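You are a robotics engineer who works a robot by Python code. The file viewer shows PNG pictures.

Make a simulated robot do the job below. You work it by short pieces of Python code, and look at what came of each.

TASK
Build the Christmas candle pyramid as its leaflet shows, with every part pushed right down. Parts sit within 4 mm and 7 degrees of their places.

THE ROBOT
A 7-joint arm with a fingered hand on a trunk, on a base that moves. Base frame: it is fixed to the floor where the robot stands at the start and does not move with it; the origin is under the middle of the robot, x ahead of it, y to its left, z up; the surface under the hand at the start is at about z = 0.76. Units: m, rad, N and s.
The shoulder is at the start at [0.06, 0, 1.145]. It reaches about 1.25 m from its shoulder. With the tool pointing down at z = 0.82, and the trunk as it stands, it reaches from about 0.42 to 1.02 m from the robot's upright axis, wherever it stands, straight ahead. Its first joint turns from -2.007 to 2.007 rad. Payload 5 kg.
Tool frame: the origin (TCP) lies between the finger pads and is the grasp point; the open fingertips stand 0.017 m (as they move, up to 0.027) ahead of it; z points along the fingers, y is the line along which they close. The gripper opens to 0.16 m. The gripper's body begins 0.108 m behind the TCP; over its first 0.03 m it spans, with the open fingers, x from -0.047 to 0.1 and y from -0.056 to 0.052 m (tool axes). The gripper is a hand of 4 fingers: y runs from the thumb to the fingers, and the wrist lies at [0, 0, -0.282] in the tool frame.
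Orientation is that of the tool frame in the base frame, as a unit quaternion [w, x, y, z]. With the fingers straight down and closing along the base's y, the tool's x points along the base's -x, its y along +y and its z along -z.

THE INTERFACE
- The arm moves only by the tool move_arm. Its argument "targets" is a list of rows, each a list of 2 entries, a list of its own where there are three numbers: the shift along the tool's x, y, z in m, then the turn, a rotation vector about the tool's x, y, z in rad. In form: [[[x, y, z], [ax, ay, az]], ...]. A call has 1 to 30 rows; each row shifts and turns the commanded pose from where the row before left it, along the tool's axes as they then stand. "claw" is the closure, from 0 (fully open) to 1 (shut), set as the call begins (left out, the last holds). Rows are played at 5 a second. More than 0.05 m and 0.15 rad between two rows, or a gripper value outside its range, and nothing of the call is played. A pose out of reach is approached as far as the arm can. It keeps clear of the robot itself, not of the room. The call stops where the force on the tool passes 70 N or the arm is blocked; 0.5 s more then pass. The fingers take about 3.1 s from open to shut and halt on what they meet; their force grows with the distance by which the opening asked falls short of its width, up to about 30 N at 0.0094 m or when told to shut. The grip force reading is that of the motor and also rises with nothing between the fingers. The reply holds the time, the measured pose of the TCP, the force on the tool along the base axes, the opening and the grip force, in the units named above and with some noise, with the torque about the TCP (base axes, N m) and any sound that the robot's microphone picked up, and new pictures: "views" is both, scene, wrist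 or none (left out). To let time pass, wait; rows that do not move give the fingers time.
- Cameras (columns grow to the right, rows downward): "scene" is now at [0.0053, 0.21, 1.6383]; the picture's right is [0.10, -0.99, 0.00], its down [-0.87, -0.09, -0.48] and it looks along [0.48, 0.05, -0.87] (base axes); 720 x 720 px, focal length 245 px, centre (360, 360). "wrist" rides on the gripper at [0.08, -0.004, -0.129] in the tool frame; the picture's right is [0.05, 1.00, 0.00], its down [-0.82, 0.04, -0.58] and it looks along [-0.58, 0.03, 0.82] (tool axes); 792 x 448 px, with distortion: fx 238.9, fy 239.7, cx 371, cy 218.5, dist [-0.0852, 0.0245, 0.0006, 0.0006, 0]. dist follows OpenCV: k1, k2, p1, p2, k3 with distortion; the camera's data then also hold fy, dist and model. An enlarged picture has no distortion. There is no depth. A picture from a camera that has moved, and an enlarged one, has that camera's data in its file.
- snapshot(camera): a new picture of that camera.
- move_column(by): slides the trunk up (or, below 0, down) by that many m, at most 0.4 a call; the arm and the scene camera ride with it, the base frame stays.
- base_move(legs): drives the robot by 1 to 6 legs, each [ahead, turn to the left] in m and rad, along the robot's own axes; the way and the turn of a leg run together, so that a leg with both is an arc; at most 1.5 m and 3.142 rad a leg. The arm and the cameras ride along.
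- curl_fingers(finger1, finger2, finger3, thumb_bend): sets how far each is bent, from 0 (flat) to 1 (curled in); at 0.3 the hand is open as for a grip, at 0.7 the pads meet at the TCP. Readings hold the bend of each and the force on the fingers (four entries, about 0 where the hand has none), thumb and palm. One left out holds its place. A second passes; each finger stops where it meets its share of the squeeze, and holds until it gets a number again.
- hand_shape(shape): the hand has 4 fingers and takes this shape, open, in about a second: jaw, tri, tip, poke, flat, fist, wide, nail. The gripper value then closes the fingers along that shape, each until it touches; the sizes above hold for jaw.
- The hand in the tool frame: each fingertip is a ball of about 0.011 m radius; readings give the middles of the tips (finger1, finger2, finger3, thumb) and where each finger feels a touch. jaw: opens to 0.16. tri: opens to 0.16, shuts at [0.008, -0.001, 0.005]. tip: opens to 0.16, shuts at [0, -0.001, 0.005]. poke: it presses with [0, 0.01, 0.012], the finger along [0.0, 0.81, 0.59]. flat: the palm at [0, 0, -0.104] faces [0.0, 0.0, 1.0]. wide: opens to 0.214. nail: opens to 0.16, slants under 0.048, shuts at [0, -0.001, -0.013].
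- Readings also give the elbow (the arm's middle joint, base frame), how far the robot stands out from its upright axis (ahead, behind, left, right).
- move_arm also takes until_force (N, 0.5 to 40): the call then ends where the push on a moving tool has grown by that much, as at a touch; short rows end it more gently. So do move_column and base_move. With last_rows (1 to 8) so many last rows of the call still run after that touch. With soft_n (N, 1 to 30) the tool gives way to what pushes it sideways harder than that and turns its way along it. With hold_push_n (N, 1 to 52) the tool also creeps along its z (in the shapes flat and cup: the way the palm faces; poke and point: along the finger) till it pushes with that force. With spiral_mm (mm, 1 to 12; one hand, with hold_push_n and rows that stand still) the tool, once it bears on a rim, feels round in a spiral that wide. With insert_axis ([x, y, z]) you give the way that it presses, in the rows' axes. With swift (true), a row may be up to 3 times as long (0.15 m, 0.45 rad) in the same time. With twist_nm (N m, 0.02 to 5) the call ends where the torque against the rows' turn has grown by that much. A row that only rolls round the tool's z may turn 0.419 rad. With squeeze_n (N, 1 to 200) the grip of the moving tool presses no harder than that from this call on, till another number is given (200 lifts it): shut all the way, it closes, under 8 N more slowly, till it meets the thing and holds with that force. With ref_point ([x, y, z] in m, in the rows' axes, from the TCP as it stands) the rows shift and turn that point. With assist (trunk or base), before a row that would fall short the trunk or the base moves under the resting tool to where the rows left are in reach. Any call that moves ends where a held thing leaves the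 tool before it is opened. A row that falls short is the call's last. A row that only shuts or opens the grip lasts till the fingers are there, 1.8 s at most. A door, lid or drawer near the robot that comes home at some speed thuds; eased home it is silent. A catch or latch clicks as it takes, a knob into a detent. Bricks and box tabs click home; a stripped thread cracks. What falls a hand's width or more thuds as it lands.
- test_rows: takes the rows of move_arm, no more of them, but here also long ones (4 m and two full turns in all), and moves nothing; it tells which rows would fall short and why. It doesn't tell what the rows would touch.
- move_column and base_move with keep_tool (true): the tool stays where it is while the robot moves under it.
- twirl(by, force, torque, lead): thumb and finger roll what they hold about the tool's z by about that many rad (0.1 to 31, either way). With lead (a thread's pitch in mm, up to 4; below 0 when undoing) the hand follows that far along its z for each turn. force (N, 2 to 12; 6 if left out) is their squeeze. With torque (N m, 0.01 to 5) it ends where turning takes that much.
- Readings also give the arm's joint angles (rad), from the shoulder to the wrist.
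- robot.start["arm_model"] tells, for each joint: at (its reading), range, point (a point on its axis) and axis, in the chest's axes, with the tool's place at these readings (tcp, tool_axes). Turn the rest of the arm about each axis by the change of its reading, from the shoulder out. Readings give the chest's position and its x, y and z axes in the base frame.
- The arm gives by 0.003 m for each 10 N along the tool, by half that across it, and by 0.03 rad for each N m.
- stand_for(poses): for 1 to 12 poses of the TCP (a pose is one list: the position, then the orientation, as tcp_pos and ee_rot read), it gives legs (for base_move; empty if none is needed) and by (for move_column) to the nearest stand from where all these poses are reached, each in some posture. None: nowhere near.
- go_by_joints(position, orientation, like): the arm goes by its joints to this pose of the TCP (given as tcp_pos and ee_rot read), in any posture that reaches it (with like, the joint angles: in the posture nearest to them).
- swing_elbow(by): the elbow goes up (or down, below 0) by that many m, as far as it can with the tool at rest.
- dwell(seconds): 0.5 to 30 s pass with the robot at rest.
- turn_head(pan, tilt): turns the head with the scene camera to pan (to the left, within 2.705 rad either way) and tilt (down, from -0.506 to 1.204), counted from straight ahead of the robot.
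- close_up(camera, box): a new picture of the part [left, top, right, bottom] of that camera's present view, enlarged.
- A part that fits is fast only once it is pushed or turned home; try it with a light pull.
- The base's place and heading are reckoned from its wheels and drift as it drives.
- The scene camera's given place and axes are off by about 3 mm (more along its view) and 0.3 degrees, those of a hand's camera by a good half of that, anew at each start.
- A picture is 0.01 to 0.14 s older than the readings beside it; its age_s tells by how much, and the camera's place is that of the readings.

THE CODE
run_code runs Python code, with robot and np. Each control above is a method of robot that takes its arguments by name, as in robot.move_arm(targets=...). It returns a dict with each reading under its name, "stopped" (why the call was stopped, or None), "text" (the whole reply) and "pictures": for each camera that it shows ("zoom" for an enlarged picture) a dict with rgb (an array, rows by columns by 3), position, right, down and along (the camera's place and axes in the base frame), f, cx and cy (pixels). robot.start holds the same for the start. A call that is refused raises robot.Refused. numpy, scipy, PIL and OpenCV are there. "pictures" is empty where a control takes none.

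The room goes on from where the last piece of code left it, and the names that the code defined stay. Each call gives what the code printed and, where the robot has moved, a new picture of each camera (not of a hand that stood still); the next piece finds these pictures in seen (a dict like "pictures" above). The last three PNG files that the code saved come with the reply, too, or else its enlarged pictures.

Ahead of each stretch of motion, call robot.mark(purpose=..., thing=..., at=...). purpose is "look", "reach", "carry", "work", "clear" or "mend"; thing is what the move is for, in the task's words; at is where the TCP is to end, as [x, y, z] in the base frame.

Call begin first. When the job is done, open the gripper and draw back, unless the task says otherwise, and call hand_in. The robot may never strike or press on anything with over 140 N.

Request:
begin()

```text
The code runs in /workdir/runs/start0.
time: 0.0
tcp_pos: [0.5645, 0.2995, 1.081]
ee_rot: [0.0, 0.001, 1.0, 0.0]
force: [0.3, 0.4, 0.1]
wrist_torque: [0.0, -0.02, 0.03]
width: 0.1598
grasp_force: 0.1
shape: jaw
bend: [0.3, 0.3, 0.3, 0.3]
finger forces: [0.0, 0.0, 0.0, 0.0, 0.0, 0.0]
fingertips: [[0.0304, 0.0898, 0.007], [0.0003, 0.0901, 0.0069], [-0.0306, 0.0895, 0.0073], [0.0011, -0.0922, 0.0037]]
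joint angles: [-0.136, 0.34, 0.48, 1.911, -0.194, 0.935, -0.862]
elbow: [0.2581, 0.0457, 1.6026]
trunk travel left (down, up): [-0.5, 0.49]
robot x, y, heading: [0.0049, 0.0022, 0.001]
stands out: [0.632, 0.31, 0.402, 0.35]
chest position: [0.0004, 0.001, 1.1457]
chest axes: [[1.0, 0.0, -0.0001], [0.0, 1.0, -0.0002], [0.0001, 0.0002, 1.0]]
head pan, tilt: [0.101, 1.065]
at 0 s; pictures: scene, wrist
```

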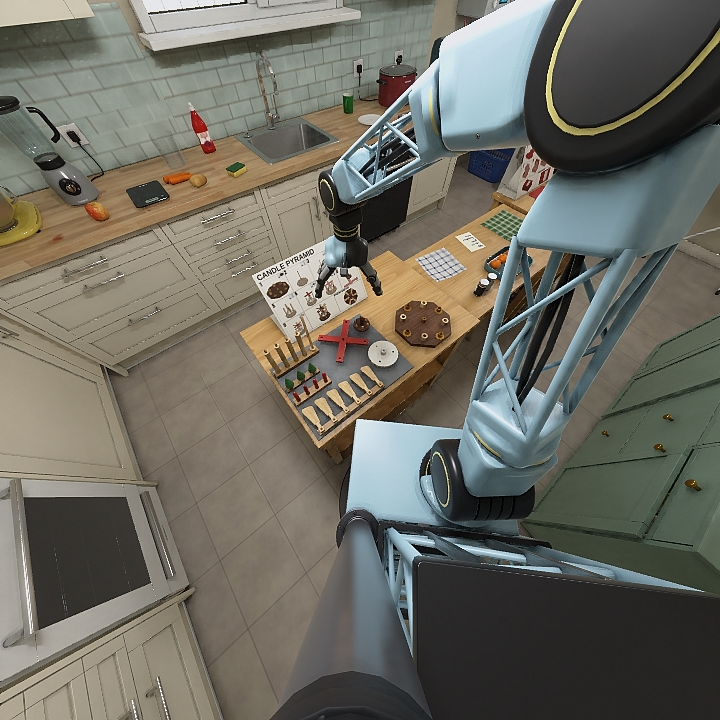

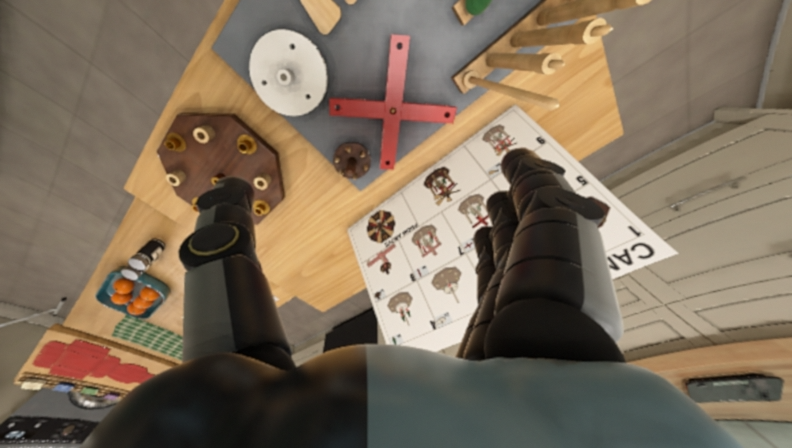

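```python
print(robot.start.keys())
print(robot.start['arm_model'])
for k,v in robot.start['pictures'].items():
    print(k,{a:b for a,b in v.items() if a!='rgb'})
r=robot.close_up(camera='scene',box=[245,230,385,370])
print(r['text'])
r=robot.close_up(camera='scene',box=[255,320,385,450])
r=robot.close_up(camera='scene',box=[330,270,460,400])
```

```text
dict_keys(['stopped', 'text', 'time', 'tcp_pos', 'ee_rot', 'force', 'wrist_torque', 'width', 'grasp_force', 'shape', 'bend', 'finger forces', 'fingertips', 'joint angles', 'elbow', 'trunk travel left (down, up)', 'robot x, y, heading', 'stands out', 'chest position', 'chest axes', 'head pan, tilt', 'pictures', 'arm_model'])
{'at': [-0.13683, 0.34086, 0.48066, 1.91096, -0.19338, 0.9348, -0.86149], 'range': [[-1.95477, 1.95477], [-0.31416, 2.70526], [-2.56563, 2.56563], [0.03491, 2.56563], [-2.86234, 2.86234], [-2.00713, 2.00713], [-3.00197, 3.00197]], 'point': [[0.0599, -0.0002, -0.0999], [0.0599, -0.0002, 0.0001], [0.1095, 0.0066, 0.1412], [0.2583, 0.0472, 0.4578], [0.3728, 0.1346, 0.4043], [0.5641, 0.2988, 0.2182], [0.5641, 0.2988, 0.1482]], 'axis': [[0.0001, 0.0002, -1.0], [-0.1364, 0.9906, 0.0002], [0.3312, 0.0455, 0.9425], [-0.5526, 0.8189, 0.1547], [0.6105, 0.5241, -0.5938], [-0.6514, 0.7588, 0.0], [0.0001, 0.0001, -1.0]], 'slides': [False, False, False, False, False, False, False], 'tcp': [0.5641, 0.2989, -0.0635], 'tool_axes': [[-1.0, -0.0001, -0.0001], [-0.0001, 1.0, 0.0001], [0.0001, 0.0001, -1.0]]}
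scene {'position': array([0.0053, 0.21  , 1.6383]), 'right': array([ 1.004e-01, -9.949e-01,  2.000e-04]), 'down': array([-0.8702, -0.0879, -0.4849]), 'along': array([ 0.4824,  0.0486, -0.8746]), 'f': 244.9, 'cx': 360.0, 'cy': 360.0, 'age_s': 0.07}
wrist {'position': array([0.4851, 0.2956, 1.21  ]), 'right': array([-0.0513,  0.9987,  0.0014]), 'down': array([0.8158, 0.0411, 0.5769]), 'along': array([ 0.5761,  0.0308, -0.8168]), 'f': 238.9, 'cx': 371.0, 'cy': 218.5, 'fy': 239.7, 'dist': array([-0.0852,  0.0245,  0.0006,  0.0006,  0.    ]), 'model': 'radial', 'age_s': 0.064}
5.14 times; it has an f, cx and cy of its own
at 0 s; pictures: 002_zoom.png, 003_zoom.png, 004_zoom.png
```

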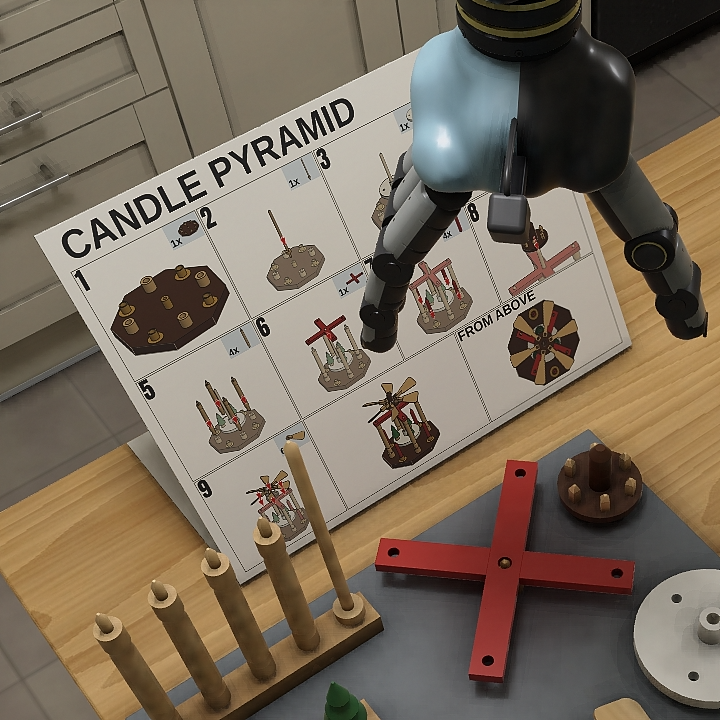

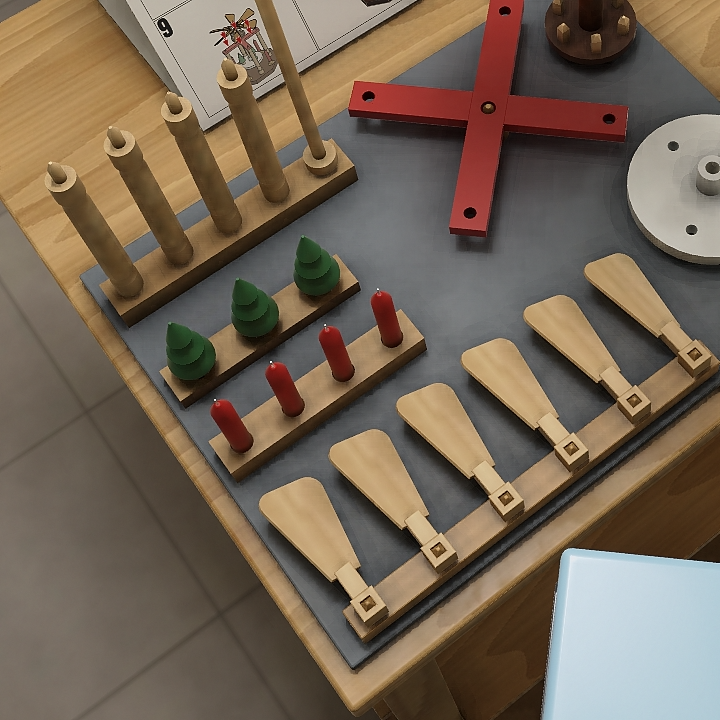

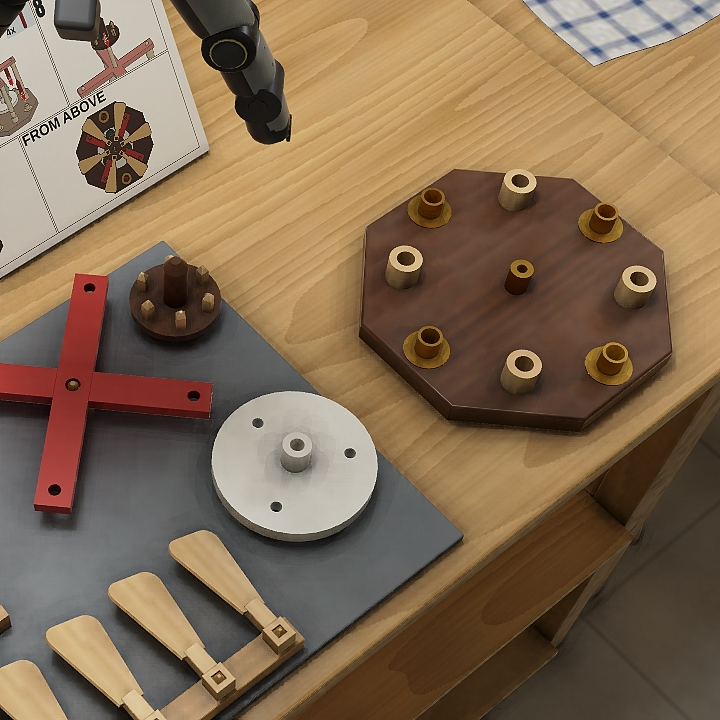

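```python
from PIL import Image
import cv2
def up(p,name,rot=0,s=2):
    im=Image.fromarray(p['rgb'])
    im=im.resize((int(im.width*s),int(im.height*s)),Image.LANCZOS)
    if rot: im=im.rotate(rot,expand=True)
    im.save(name)
r=robot.close_up(camera='wrist',box=[340,160,520,350]); up(r['pictures']['zoom'],'a.png',180,1.5)
print(r['text'],{a:b for a,b in r['pictures']['zoom'].items() if a!='rgb'},r['pictures']['zoom']['rgb'].shape)
r=robot.close_up(camera='scene',box=[255,235,375,355]); up(r['pictures']['zoom'],'b.png',0,2)
r=robot.close_up(camera='wrist',box=[410,100,550,240]); up(r['pictures']['zoom'],'c.png',180,1.5)
```

```text
2.25 times; it has an f, cx and cy of its own {'position': array([0.4851, 0.2956, 1.21  ]), 'right': array([-0.0513,  0.9987,  0.0014]), 'down': array([0.8158, 0.0411, 0.5769]), 'along': array([ 0.5761,  0.0308, -0.8168]), 'f': 538.6, 'cx': 255.2, 'cy': 136.3, 'age_s': 0.064} (447, 792, 3)
at 0 s; pictures: a.png, b.png, c.png
```

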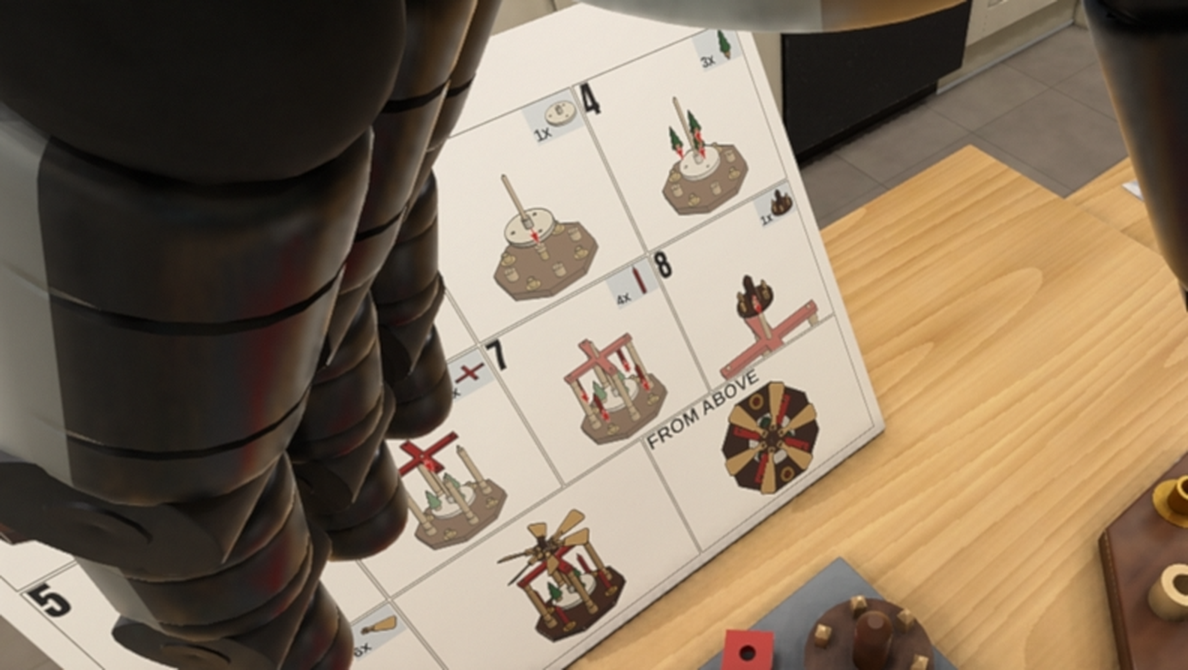

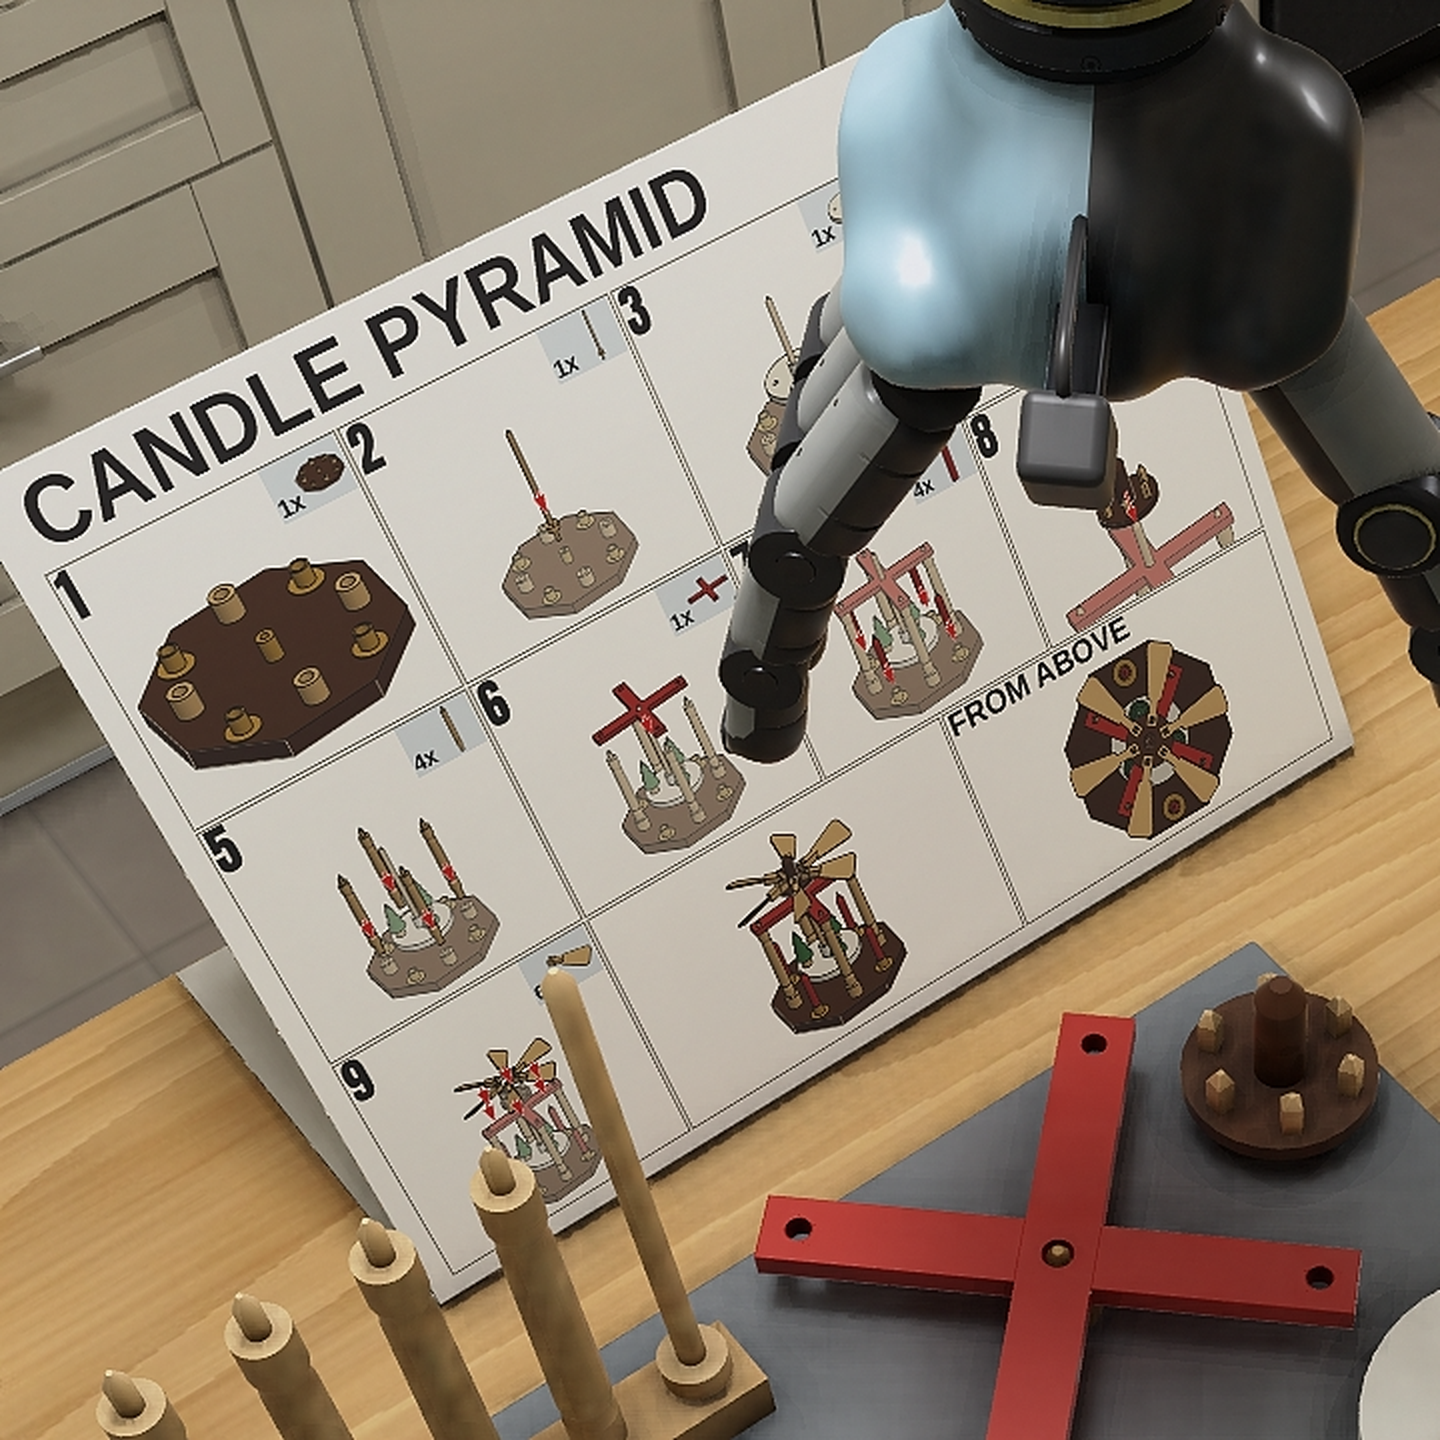

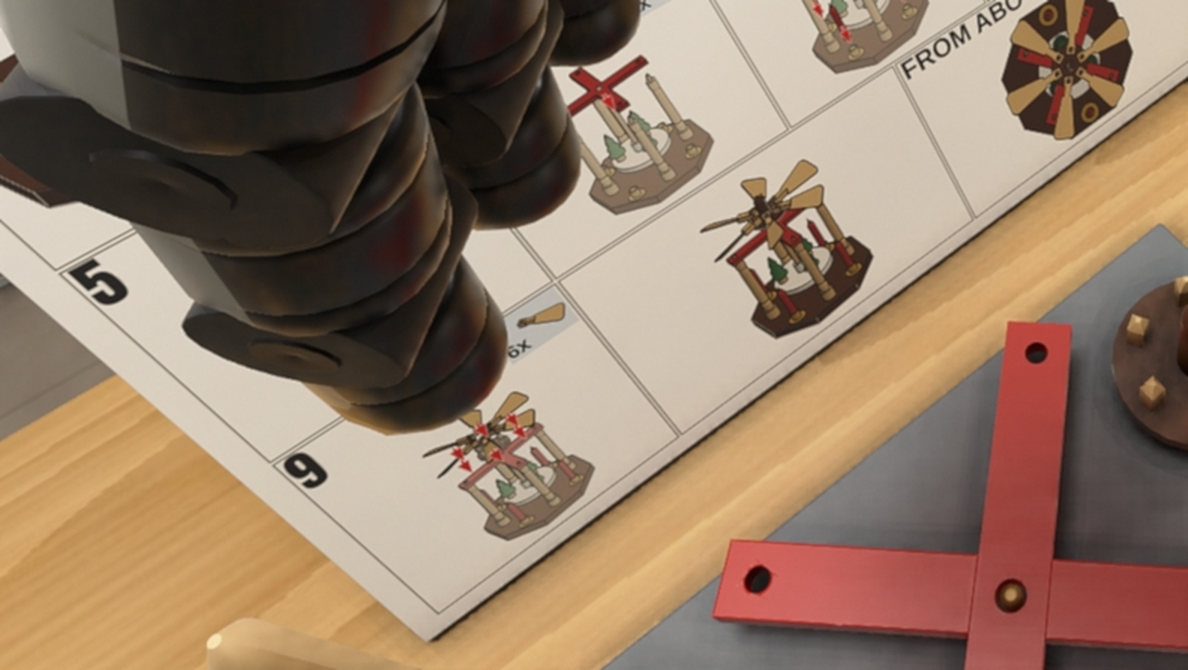

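```python
import time, pickle
from scipy.spatial.transform import Rotation as Rot
from PIL import ImageDraw
P={}
def zoom(cam,box,name=None,save=True,s=1):
    r=robot.close_up(camera=cam,box=[float(b) for b in box]); p=r['pictures']['zoom']
    if name:
        P[name]=p
        if save: 
            im=Image.fromarray(p['rgb'])
            if s!=1: im=im.resize((int(im.width*s),int(im.height*s)),Image.BICUBIC)
            im.save(name+'.png')
    return p
def ray(p,u,v):
    if 'dist' in p and p.get('dist') is not None and np.any(p['dist']):
        K=np.array([[p['f'],0,p['cx']],[0,p.get('fy',p['f']),p['cy']],[0,0,1.]])
        x,y=cv2.undistortPoints(np.array([[[u,v]]],float),K,np.array(p['dist']))[0,0]
    else:
        x=(u-p['cx'])/p['f']; y=(v-p['cy'])/p.get('fy',p['f'])
    d=p['right']*x+p['down']*y+p['along']
    return np.array(p['position']),d/np.linalg.norm(d)
def onz(p,u,v,z):
    o,d=ray(p,u,v); return o+d*(z-o[2])/d[2]
def proj(p,X):
    X=np.atleast_2d(X)-p['position']
    M=np.array([p['right'],p['down'],p['along']]).T
    c=np.linalg.solve(M,X.T).T
    x=c[:,0]/c[:,2];y=c[:,1]/c[:,2]
    if 'dist' in p and p.get('dist') is not None and np.any(p['dist']):
        k1,k2,p1,p2,k3=p['dist']; r2=x*x+y*y; g=1+k1*r2+k2*r2*r2+k3*r2**3
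        x,y=x*g+2*p1*x*y+p2*(r2+2*x*x), y*g+p1*(r2+2*y*y)+2*p2*x*y
    return np.squeeze(np.c_[p['cx']+p['f']*x,p['cy']+p.get('fy',p['f'])*y])
def tri(obs):
    A=np.zeros((3,3));b=np.zeros(3);R=[]
    for p,u,v in obs:
        o,d=ray(p,u,v);M=np.eye(3)-np.outer(d,d);A+=M;b+=M@o;R.append((o,M))
    X=np.linalg.solve(A,b)
    return X,[round(1000*np.linalg.norm(M@(X-o)),1) for o,M in R]
np.set_printoptions(precision=4,suppress=True,linewidth=150)
zoom('scene',[362,275,482,395],'s_base',s=2)
zoom('wrist',[130,95,330,235],'w_base',s=2)
zoom('wrist',[230,15,470,195],'w_mid',s=2)
```

```text
at 0 s; pictures: s_base.png, w_base.png, w_mid.png
```

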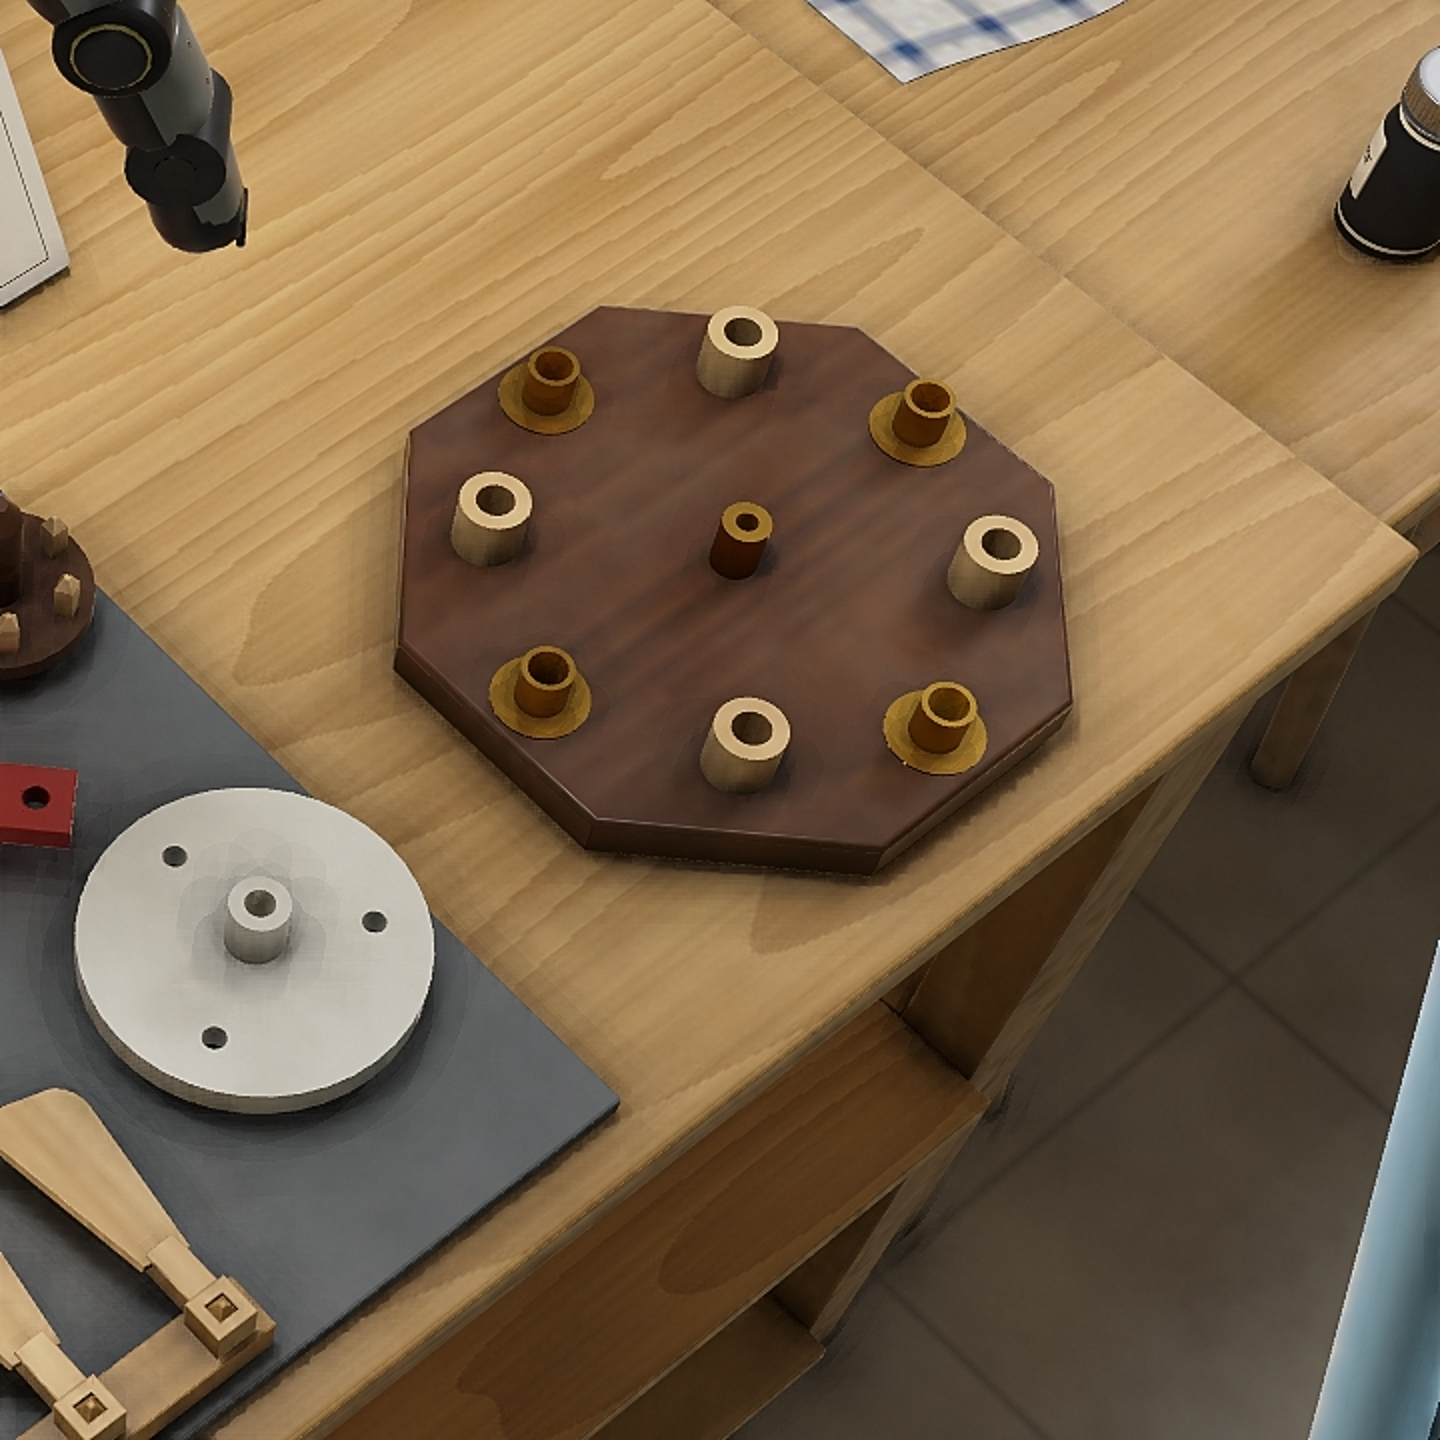

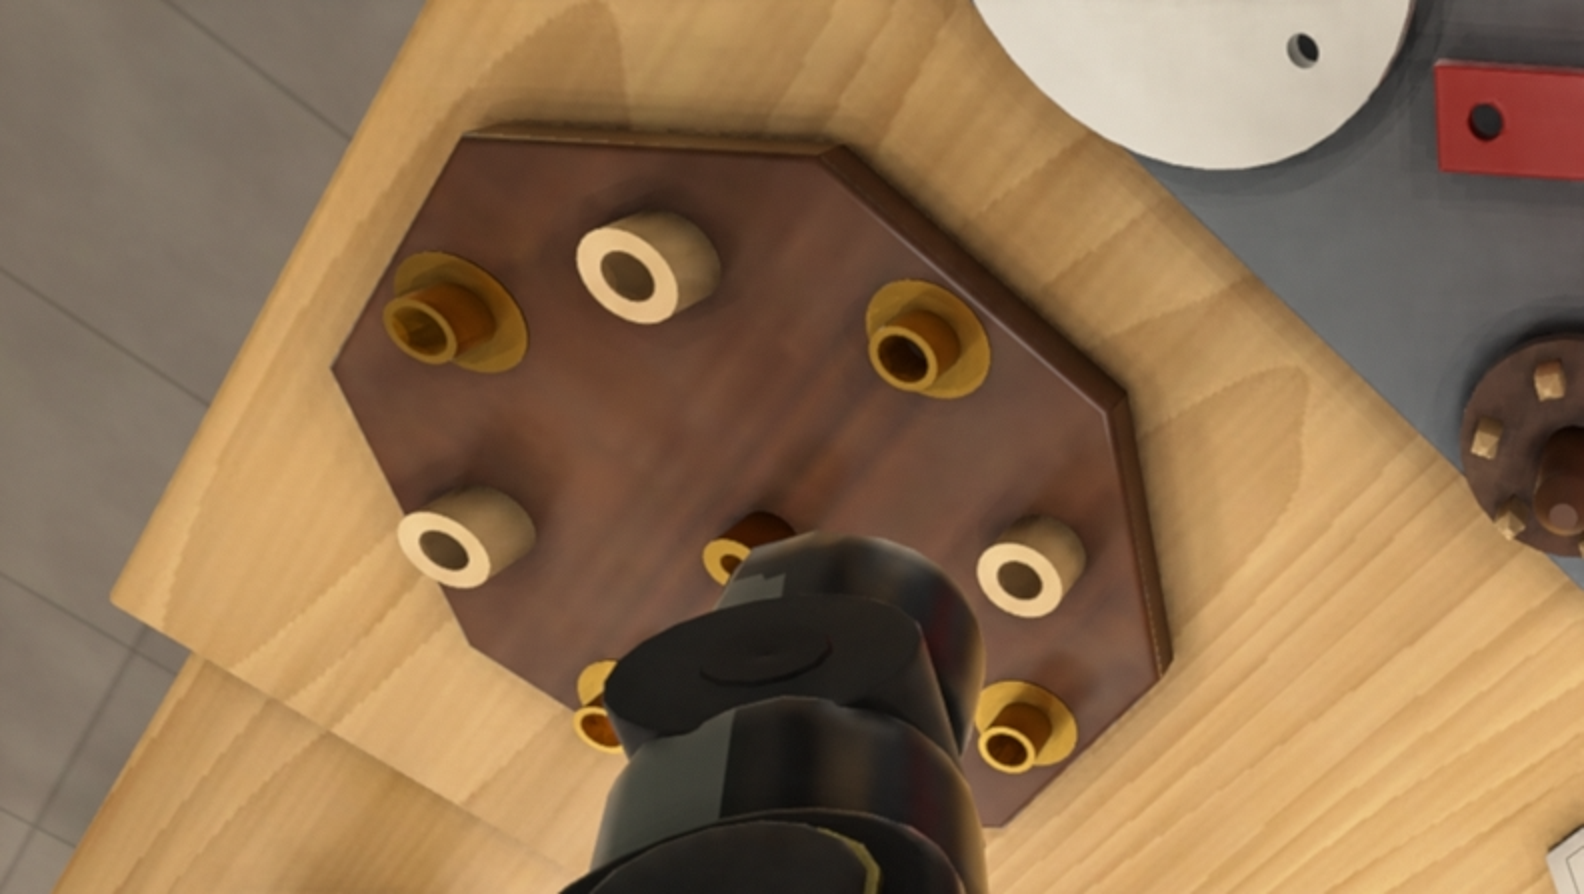

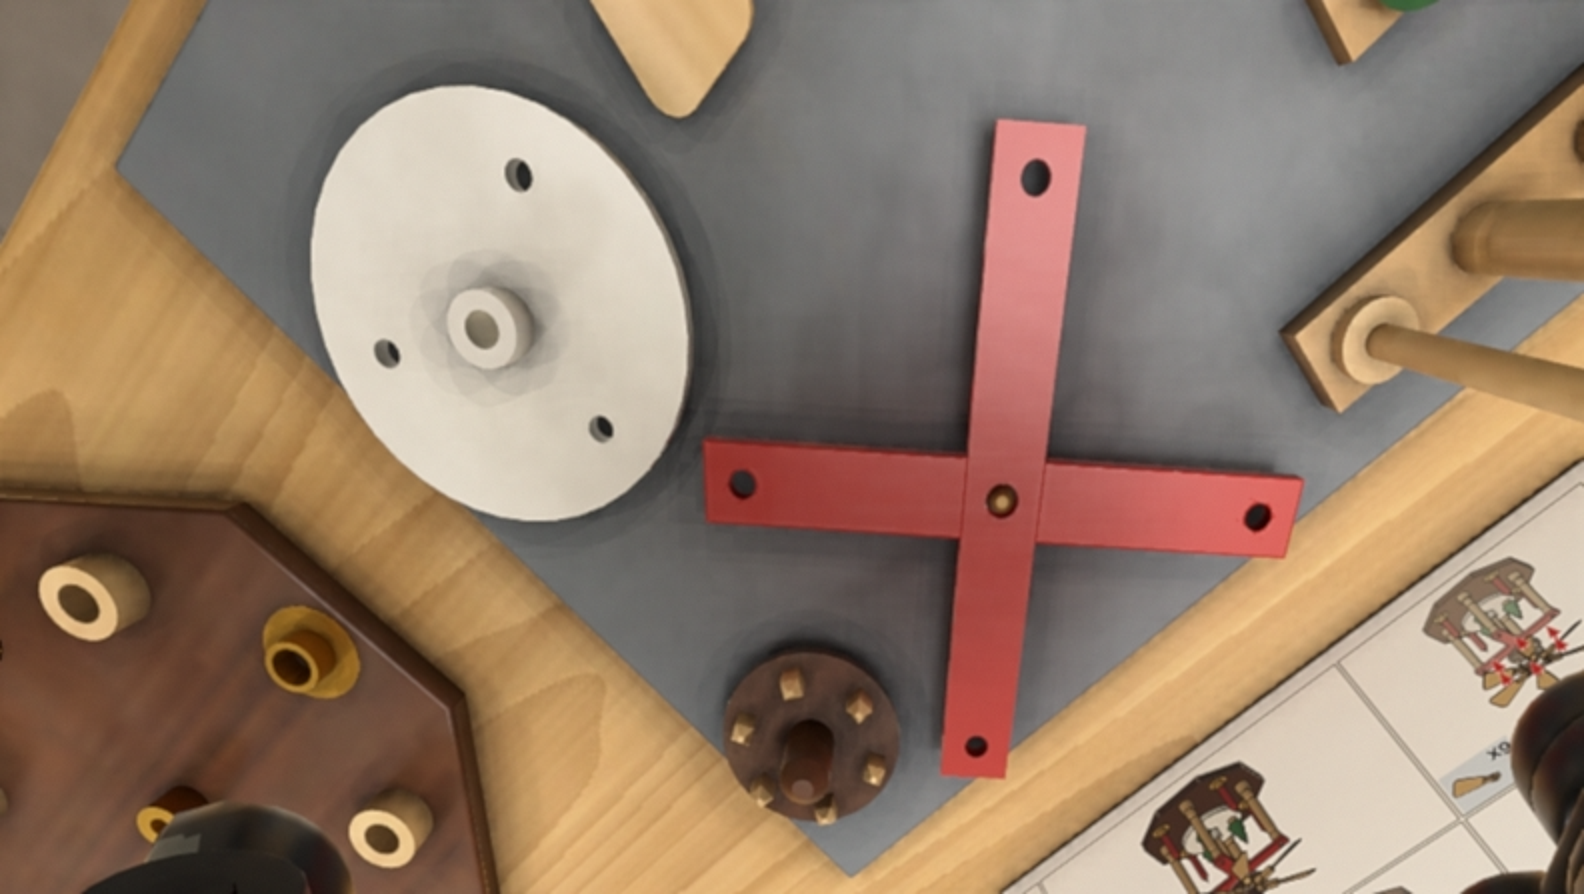

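```python
sb,wb,wm=P['s_base'],P['w_base'],P['w_mid']
def T(name,*obs):
    X,e=tri([(p,u/2,v/2) for p,u,v in obs]); print(name,X,e); return X
F={}
F['sock_near']=T('sock_near',(sb,752,728),(wb,627,275))
F['sock_right']=T('sock_right',(sb,1002,544),(wb,443,549))
F['sock_left']=T('sock_left',(sb,495,500),(wb,1019,580))
F['c_nl']=T('cand nl',(sb,548,668),(wb,902,356))
F['c_nr']=T('cand nr',(sb,949,704),(wb,419,328))
F['c_fl']=T('cand fl',(sb,554,367),(wb,1006,748))
F['ctr']=T('ctr',(sb,747,522),(wb,732,563))
T('disc hub',(sb,260,903),(wm,481,328))
T('disc h1',(sb,175,855),(wm,601,428))
T('disc h2',(sb,374,921),(wm,387,353))
T('disc h3',(sb,214,1037),(wm,518,174))
T('cross r',(sb,35,797),(wm,742,483))
T('mat corner',(sb,619,1102),(wm,117,167))
T('base corner',(sb,596,819),(wb,822,155))
T('base corner',(sb,880,847),(wb,463,138))
T('base corner',(sb,1072,702),(wb,333,369))
zoom('scene',[255,305,375,425],'s_rack',s=2)
zoom('wrist',[440,0,660,125],'w_rack',s=2)
zoom('scene',[285,335,405,455],'s_blade',s=2)
```

```text
sock_near [0.6134 0.0002 0.7946] [np.float64(0.2), np.float64(0.2)]
sock_right [ 0.7041 -0.092   0.7936] [np.float64(0.1), np.float64(0.1)]
sock_left [0.7054 0.0905 0.7944] [np.float64(0.2), np.float64(0.2)]
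cand nl [0.6343 0.0704 0.7913] [np.float64(0.1), np.float64(0.1)]
cand nr [ 0.6334 -0.0698  0.7905] [np.float64(0.0), np.float64(0.0)]
cand fl [0.7754 0.0687 0.7894] [np.float64(0.1), np.float64(0.1)]
ctr [ 0.7038 -0.0003  0.7949] [np.float64(0.1), np.float64(0.1)]
disc hub [0.5175 0.1669 0.8069] [np.float64(0.3), np.float64(0.3)]
disc h1 [0.5472 0.1961 0.7848] [np.float64(0.1), np.float64(0.1)]
disc h2 [0.5282 0.127  0.7843] [np.float64(0.2), np.float64(0.2)]
disc h3 [0.4776 0.1782 0.7849] [np.float64(0.3), np.float64(0.3)]
cross r [0.5608 0.2455 0.793 ] [np.float64(0.1), np.float64(0.1)]
mat corner [0.4819 0.0394 0.7572] [np.float64(0.5), np.float64(0.5)]
base corner [0.5844 0.0509 0.7713] [np.float64(1.3), np.float64(1.3)]
base corner [ 0.584  -0.0487  0.7713] [np.float64(0.2), np.float64(0.2)]
base corner [ 0.6553 -0.1213  0.7687] [np.float64(0.4), np.float64(0.4)]
at 0 s; pictures: s_rack.png, w_rack.png, s_blade.png
```

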